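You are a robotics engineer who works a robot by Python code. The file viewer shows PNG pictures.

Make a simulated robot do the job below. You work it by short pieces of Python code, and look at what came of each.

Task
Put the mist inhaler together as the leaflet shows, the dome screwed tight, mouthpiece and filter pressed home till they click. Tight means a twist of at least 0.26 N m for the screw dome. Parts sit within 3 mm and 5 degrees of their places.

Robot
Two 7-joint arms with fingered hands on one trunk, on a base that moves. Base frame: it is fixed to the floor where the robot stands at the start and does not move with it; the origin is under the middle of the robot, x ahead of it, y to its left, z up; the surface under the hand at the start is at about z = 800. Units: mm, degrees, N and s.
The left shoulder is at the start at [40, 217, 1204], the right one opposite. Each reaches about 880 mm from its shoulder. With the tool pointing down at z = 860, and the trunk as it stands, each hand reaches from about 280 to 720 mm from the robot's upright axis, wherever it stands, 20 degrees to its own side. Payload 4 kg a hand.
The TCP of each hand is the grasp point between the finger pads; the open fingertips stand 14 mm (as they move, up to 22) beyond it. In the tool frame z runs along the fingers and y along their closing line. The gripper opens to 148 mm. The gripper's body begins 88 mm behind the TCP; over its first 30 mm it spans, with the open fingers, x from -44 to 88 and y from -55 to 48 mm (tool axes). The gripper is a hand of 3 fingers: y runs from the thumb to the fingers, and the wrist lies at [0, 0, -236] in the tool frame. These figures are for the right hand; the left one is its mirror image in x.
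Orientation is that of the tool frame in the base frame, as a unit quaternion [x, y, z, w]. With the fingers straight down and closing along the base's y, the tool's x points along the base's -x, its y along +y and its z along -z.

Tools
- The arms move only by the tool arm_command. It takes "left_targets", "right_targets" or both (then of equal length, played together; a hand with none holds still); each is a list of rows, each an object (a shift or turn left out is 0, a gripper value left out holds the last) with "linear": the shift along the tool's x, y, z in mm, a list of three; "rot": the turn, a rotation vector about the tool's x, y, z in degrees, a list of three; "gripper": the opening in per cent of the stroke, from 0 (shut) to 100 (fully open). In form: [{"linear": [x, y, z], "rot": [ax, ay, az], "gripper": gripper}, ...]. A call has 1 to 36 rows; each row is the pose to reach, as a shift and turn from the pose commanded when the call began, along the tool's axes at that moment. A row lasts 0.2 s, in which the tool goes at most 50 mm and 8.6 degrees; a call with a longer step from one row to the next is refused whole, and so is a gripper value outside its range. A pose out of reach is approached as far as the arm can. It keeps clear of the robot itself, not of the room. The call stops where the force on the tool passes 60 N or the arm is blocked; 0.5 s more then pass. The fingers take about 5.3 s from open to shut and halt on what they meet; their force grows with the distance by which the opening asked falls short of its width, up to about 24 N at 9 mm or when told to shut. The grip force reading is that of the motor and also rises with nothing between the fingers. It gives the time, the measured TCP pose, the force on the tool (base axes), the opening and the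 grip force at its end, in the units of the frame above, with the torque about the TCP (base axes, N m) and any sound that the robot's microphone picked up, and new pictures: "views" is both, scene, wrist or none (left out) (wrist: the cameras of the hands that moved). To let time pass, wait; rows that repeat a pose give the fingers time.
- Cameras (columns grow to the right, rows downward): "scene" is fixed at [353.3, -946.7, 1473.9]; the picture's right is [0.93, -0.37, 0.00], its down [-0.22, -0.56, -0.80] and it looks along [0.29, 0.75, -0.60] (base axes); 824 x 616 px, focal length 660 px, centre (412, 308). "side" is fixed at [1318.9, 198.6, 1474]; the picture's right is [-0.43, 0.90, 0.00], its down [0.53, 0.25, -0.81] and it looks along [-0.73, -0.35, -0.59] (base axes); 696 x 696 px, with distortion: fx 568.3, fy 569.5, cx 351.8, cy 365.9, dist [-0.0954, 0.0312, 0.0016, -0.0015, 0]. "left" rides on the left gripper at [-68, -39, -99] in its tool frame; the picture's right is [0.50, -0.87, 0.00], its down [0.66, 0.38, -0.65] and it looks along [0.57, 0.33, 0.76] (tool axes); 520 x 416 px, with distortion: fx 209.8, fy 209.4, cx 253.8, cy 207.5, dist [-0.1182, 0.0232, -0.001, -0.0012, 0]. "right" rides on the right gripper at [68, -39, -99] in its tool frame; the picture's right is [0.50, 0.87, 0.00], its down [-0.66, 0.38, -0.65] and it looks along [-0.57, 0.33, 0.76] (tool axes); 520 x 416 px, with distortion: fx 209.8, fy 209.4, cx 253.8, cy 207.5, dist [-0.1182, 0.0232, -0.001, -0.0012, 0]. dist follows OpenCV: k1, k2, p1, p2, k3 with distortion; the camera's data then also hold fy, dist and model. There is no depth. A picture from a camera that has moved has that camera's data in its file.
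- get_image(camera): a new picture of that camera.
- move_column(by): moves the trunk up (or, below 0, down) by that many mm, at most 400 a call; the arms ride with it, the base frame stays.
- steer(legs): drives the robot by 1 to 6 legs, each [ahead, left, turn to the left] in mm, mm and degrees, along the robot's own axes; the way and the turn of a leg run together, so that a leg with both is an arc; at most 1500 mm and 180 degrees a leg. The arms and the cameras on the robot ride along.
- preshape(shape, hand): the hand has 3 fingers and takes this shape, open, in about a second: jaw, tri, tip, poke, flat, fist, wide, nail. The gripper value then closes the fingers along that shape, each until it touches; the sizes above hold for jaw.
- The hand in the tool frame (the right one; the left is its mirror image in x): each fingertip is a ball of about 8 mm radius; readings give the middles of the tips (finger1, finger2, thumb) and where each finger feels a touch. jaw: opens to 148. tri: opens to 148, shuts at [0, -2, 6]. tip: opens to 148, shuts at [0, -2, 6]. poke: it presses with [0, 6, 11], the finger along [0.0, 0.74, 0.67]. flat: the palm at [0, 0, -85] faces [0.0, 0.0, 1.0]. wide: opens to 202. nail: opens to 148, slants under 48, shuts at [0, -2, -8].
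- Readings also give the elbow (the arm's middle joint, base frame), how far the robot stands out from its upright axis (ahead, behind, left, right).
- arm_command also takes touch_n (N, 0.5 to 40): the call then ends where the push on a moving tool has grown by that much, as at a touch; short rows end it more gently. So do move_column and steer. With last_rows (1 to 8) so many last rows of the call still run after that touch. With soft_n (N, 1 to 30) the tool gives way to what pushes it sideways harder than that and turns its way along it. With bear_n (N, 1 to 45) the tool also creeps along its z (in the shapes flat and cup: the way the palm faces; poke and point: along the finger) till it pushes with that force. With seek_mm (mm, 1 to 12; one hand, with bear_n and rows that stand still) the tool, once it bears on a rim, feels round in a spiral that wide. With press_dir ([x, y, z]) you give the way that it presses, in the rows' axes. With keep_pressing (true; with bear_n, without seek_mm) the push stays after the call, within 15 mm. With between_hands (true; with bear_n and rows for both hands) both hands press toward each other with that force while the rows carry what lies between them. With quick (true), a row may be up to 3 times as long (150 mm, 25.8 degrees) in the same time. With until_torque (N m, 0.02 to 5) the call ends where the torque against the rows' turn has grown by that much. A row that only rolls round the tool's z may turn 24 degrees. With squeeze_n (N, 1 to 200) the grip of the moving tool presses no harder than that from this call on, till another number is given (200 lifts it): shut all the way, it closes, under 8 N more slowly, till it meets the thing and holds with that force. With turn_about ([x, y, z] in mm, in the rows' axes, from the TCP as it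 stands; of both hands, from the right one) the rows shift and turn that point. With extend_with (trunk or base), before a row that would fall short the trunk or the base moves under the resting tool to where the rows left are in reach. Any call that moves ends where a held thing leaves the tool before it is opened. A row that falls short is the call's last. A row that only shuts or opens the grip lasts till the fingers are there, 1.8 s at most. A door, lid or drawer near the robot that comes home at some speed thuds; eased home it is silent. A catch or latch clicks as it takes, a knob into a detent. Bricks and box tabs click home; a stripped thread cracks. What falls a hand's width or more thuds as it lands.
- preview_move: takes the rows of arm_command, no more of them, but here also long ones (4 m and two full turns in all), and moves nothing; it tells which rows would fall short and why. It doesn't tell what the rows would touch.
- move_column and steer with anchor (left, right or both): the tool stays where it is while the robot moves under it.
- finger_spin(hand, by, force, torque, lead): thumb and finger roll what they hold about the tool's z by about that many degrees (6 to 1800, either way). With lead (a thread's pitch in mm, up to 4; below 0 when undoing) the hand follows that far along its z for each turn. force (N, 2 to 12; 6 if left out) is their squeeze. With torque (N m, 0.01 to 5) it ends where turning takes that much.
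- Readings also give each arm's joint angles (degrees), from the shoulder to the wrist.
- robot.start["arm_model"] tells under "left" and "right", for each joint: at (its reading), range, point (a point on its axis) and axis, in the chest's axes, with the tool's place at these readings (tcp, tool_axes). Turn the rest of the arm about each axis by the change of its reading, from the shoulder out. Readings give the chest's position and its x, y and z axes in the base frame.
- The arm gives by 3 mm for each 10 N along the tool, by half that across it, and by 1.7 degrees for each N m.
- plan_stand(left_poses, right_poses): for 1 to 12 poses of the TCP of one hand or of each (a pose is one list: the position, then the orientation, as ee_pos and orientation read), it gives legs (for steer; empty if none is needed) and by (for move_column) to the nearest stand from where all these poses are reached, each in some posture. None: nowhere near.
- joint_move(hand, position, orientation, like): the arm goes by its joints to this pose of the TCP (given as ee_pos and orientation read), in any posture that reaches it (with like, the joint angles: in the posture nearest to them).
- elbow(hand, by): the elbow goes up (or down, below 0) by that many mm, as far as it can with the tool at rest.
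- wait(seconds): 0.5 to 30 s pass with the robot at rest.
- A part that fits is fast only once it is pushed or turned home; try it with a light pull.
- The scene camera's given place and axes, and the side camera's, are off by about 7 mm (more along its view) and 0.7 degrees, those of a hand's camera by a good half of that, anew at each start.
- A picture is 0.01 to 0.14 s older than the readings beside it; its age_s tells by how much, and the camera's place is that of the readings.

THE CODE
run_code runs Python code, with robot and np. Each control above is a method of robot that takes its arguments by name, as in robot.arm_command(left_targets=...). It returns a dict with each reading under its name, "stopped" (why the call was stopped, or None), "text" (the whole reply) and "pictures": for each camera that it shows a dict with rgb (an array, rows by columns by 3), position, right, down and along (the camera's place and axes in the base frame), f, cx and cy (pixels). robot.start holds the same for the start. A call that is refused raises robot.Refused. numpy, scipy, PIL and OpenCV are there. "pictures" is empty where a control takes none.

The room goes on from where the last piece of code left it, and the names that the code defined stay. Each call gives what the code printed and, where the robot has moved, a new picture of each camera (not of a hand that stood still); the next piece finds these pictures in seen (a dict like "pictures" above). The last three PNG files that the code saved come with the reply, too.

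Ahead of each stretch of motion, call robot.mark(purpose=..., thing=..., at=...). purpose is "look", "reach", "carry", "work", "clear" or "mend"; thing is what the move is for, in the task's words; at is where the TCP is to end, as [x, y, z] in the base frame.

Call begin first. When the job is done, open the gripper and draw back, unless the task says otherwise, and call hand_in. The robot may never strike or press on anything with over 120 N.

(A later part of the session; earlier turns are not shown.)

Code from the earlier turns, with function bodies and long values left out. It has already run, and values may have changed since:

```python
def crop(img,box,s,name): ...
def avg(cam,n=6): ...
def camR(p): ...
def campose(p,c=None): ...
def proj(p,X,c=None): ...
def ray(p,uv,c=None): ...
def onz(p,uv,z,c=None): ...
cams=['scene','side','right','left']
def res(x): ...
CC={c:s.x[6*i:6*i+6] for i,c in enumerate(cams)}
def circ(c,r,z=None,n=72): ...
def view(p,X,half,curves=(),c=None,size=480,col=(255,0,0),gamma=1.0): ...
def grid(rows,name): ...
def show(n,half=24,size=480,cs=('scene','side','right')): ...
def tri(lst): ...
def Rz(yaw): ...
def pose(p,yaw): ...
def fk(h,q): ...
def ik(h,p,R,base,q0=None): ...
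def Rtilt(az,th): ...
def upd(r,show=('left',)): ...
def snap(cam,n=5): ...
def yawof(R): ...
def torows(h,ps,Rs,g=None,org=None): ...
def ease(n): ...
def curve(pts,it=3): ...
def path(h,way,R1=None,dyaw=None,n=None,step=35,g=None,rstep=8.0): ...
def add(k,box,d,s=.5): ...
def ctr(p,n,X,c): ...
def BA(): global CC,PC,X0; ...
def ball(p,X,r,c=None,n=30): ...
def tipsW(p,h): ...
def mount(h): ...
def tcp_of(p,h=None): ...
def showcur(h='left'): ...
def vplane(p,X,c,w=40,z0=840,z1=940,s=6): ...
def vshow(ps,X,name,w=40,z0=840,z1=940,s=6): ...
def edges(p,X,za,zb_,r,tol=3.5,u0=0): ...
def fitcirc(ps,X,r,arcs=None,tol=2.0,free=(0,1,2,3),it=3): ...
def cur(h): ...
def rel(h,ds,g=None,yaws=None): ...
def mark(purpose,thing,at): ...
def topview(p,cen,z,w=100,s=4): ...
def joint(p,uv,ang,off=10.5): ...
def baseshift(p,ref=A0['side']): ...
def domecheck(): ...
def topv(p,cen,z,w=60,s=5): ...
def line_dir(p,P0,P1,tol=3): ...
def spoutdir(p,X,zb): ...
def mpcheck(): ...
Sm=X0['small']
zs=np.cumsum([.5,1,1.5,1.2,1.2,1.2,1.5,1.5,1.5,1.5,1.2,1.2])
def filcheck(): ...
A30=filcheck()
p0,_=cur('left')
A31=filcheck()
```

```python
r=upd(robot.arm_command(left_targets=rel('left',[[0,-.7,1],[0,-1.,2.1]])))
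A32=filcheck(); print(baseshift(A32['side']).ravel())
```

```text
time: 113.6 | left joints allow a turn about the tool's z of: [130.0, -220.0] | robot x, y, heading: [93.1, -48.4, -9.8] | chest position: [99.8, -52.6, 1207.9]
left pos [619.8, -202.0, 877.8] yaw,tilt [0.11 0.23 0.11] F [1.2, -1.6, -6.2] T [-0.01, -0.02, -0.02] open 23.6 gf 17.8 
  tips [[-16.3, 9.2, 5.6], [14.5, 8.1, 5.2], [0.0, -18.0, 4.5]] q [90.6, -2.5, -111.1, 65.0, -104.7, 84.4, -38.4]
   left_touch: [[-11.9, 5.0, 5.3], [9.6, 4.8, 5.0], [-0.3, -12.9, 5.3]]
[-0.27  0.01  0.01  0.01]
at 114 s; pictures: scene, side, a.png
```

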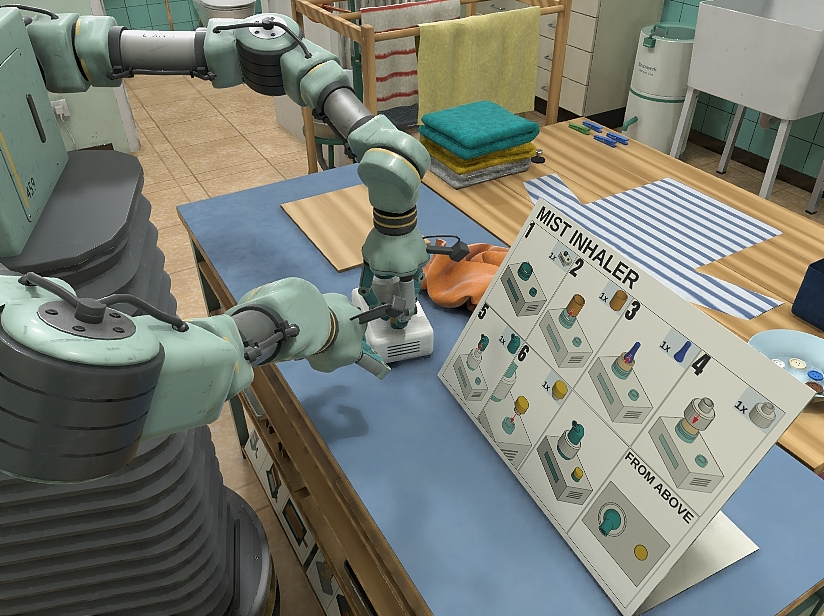

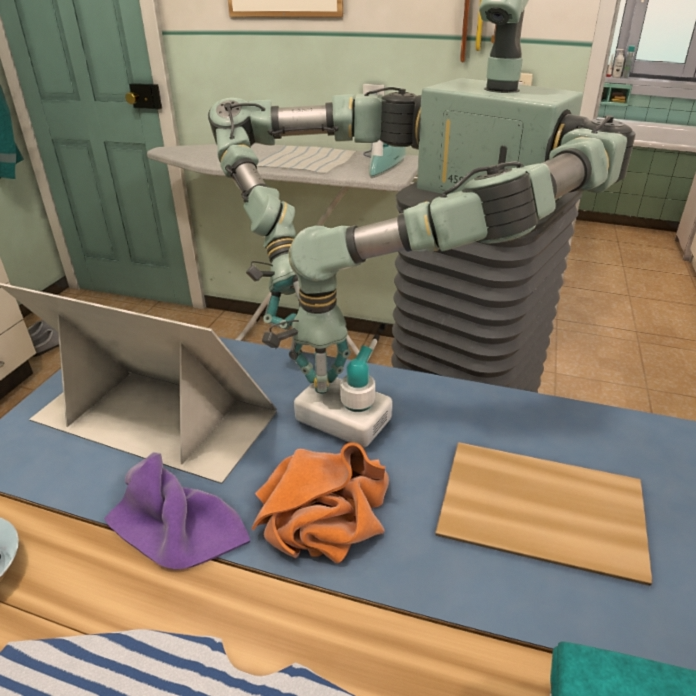

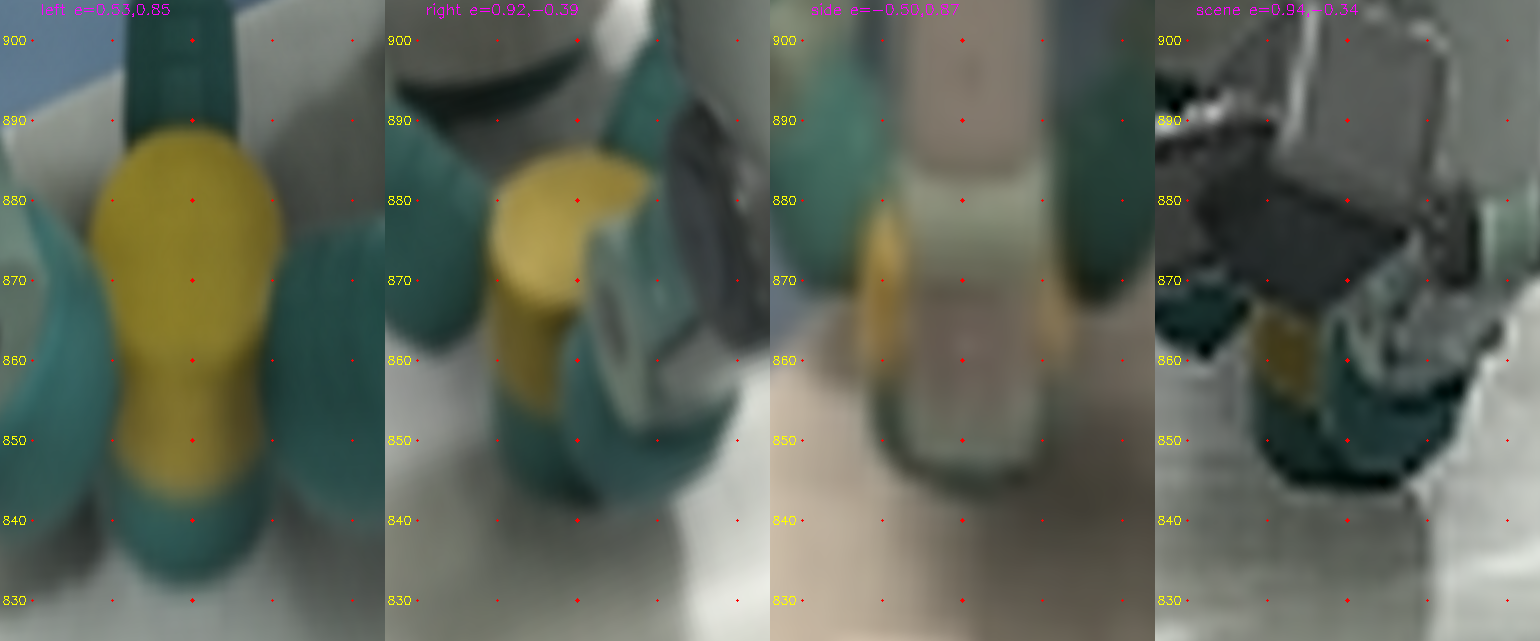

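```python
p0,_=cur('left')
tgt=np.array([560,-110,1070.])
mark('clear','filter',tgt)
r=upd(robot.arm_command(left_targets=rel('left',[[0,0,-2],[0,0,-2]],g=[None,42])))
p0,_=cur('left')
rows=path('left',[[p0[0],p0[1]-2,1040],tgt],dyaw=0,step=32)
for i,w in enumerate(rows):
    if i>=5: w['gripper']=80/1.48
print(robot.preview_move(left_targets=rows)['text'])
r=upd(robot.arm_command(left_targets=rows),('left','right'))
A33={c:snap(c) for c in cams}
vshow([A33['right'],A33['side'],A33['scene']],Sm,'a.png',w=24,z0=830,z1=900,s=9)
grid([[topview(A33['left'],(620,-160),854,100,4),topview(A33['left'],(620,-130),946,50,8)]],'b.png')
cen=np.array([625,-150,890.])
grid([[view(A33['right'],cen,100,c=CC['right'],size=500),view(A33['side'],cen,60,c=CC['side'],size=500),view(A33['scene'],cen,70,c=CC['scene'],size=500)]],'c.png')
print(baseshift(A33['side']).ravel(),line_dir(A33['right'],(672,-170,853),(667,-220,853)))
```

```text
time: 115.8 | left joints allow a turn about the tool's z of: [130.0, -220.0] | robot x, y, heading: [93.1, -48.3, -9.8] | chest position: [100.4, -54.3, 1207.5]
left pos [621.5, -202.3, 879.8] yaw,tilt [0.11 0.23 0.11] F [-0.4, -1.2, -0.5] T [0.04, -0.02, -0.01] open 41.7 gf 0.1 
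  tips [[-25.0, 13.8, 5.6], [24.1, 13.8, 5.2], [-0.1, -29.1, 5.5]] q [90.7, -2.4, -111.1, 65.0, -104.6, 84.4, -38.5]
every row is in reach
left fingertips at the last pose, as now bent (base frame): [[584.0, -96.0, 1064.0], [535.0, -96.0, 1065.0], [559.0, -139.0, 1064.0]]
time: 118.3 | left joints allow a turn about the tool's z of: [140.0, -210.0] | robot x, y, heading: [93.1, -48.3, -9.8] | chest position: [98.9, -52.5, 1207.5]
left pos [560.3, -110.6, 1071.6] yaw,tilt [0.11 0.11 0.11] F [-0.4, 0.8, 0.0] T [-0.02, 0.0, -0.01] open 80.6 gf 0.1 
  tips [[-41.6, 23.5, 6.1], [41.9, 24.4, 5.6], [0.0, -48.1, 5.4]] q [113.2, 15.3, -104.1, 96.8, -97.8, 96.3, -32.0]
right pos [534.3, -277.6, 910.2] yaw,tilt [150.58 -28.5   40.21] F [-0.4, 0.0, 0.1] T [0.0, -0.02, -0.03] open 0.0 gf 0.1 
  tips [[16.1, 8.4, -33.4], [-16.0, 9.6, -31.9], [0.3, 0.4, 5.9]] q [92.5, 57.5, -122.7, 121.1, -129.5, 19.1, 17.8]
[ 0.08 -0.03 -0.02 -0.02] (np.float64(5.663717408534062), np.float64(0.07753357394163664))
at 118 s; pictures: scene, left, side, a.png, b.png, c.png
```

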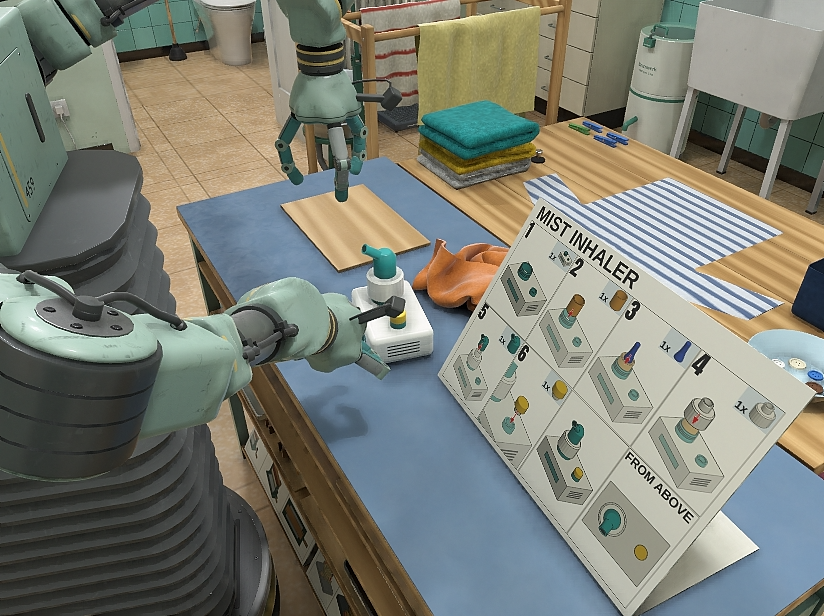

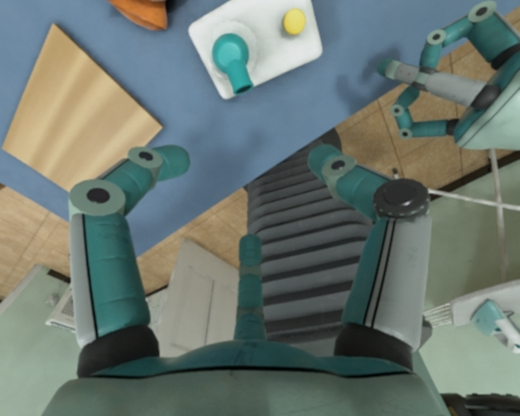

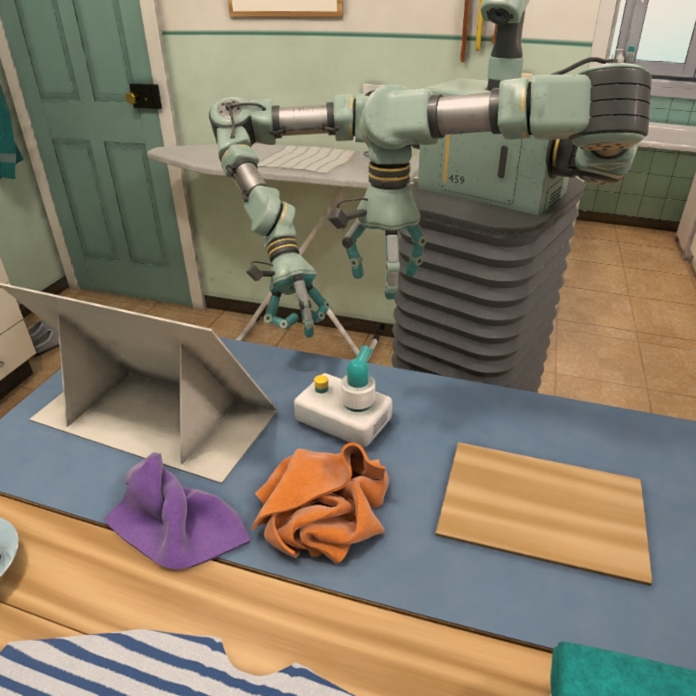

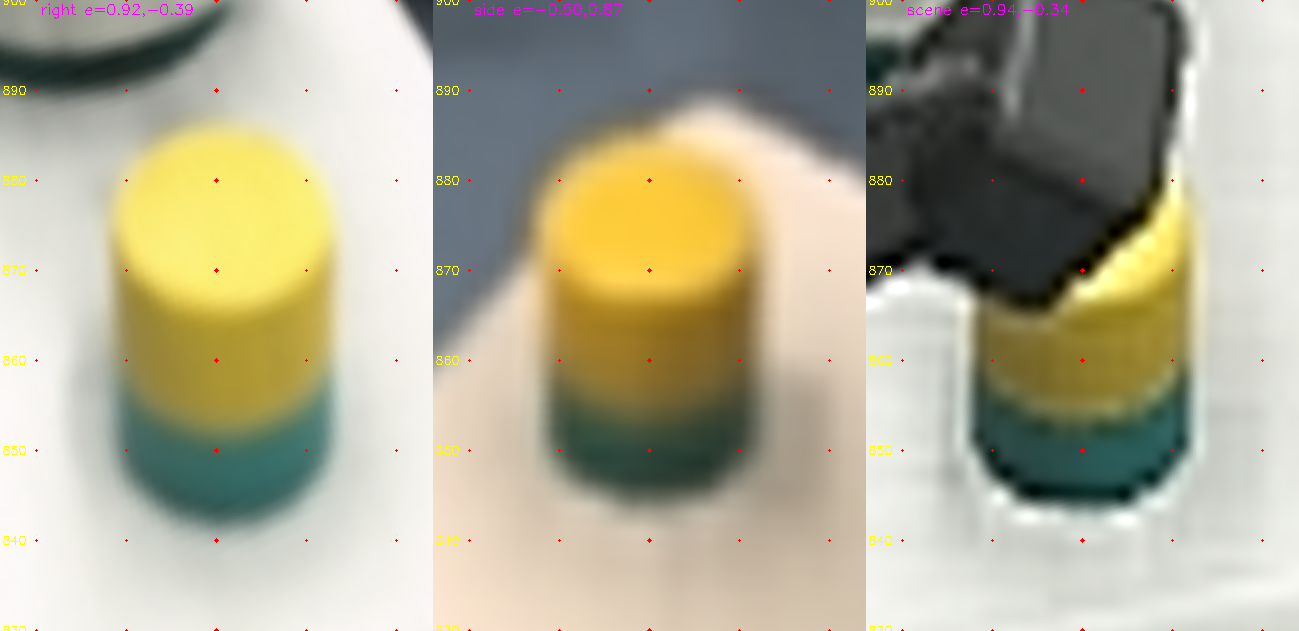

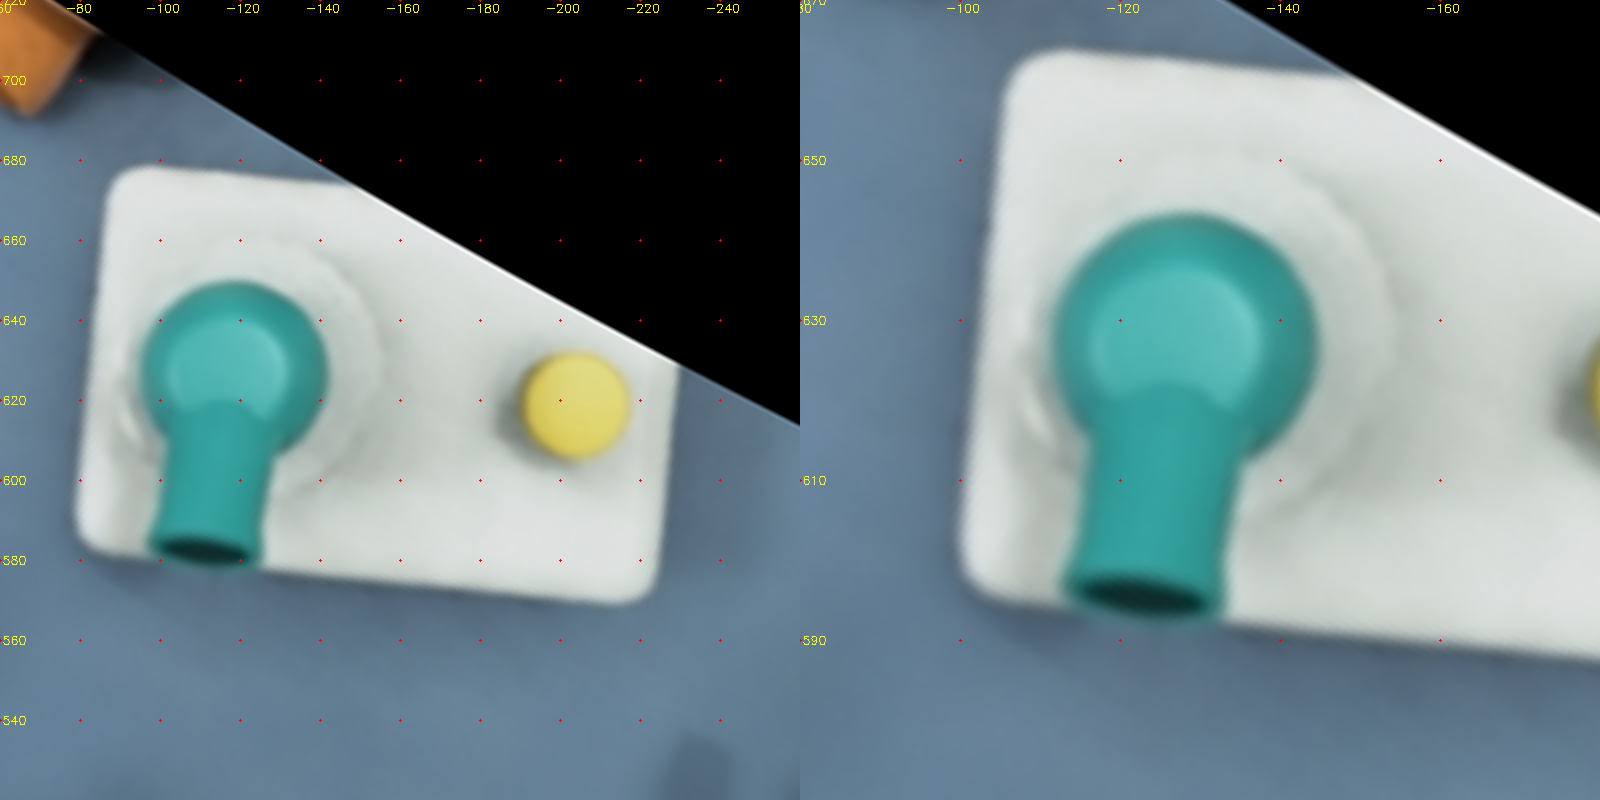

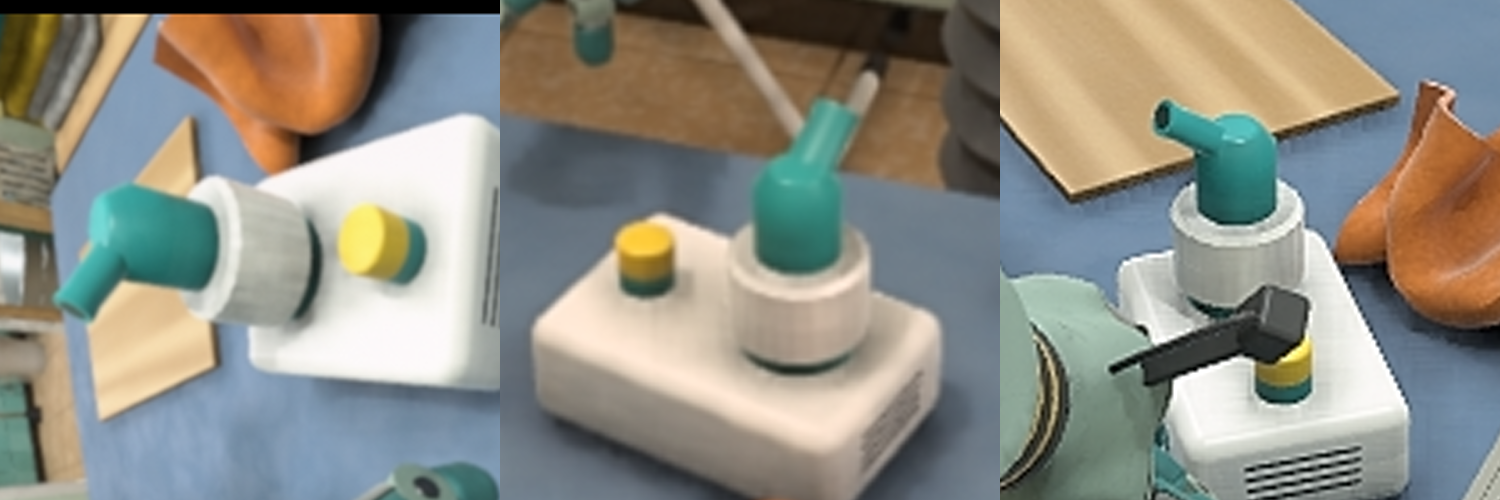

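Request:
hand_in()

```text
Handed in.
```

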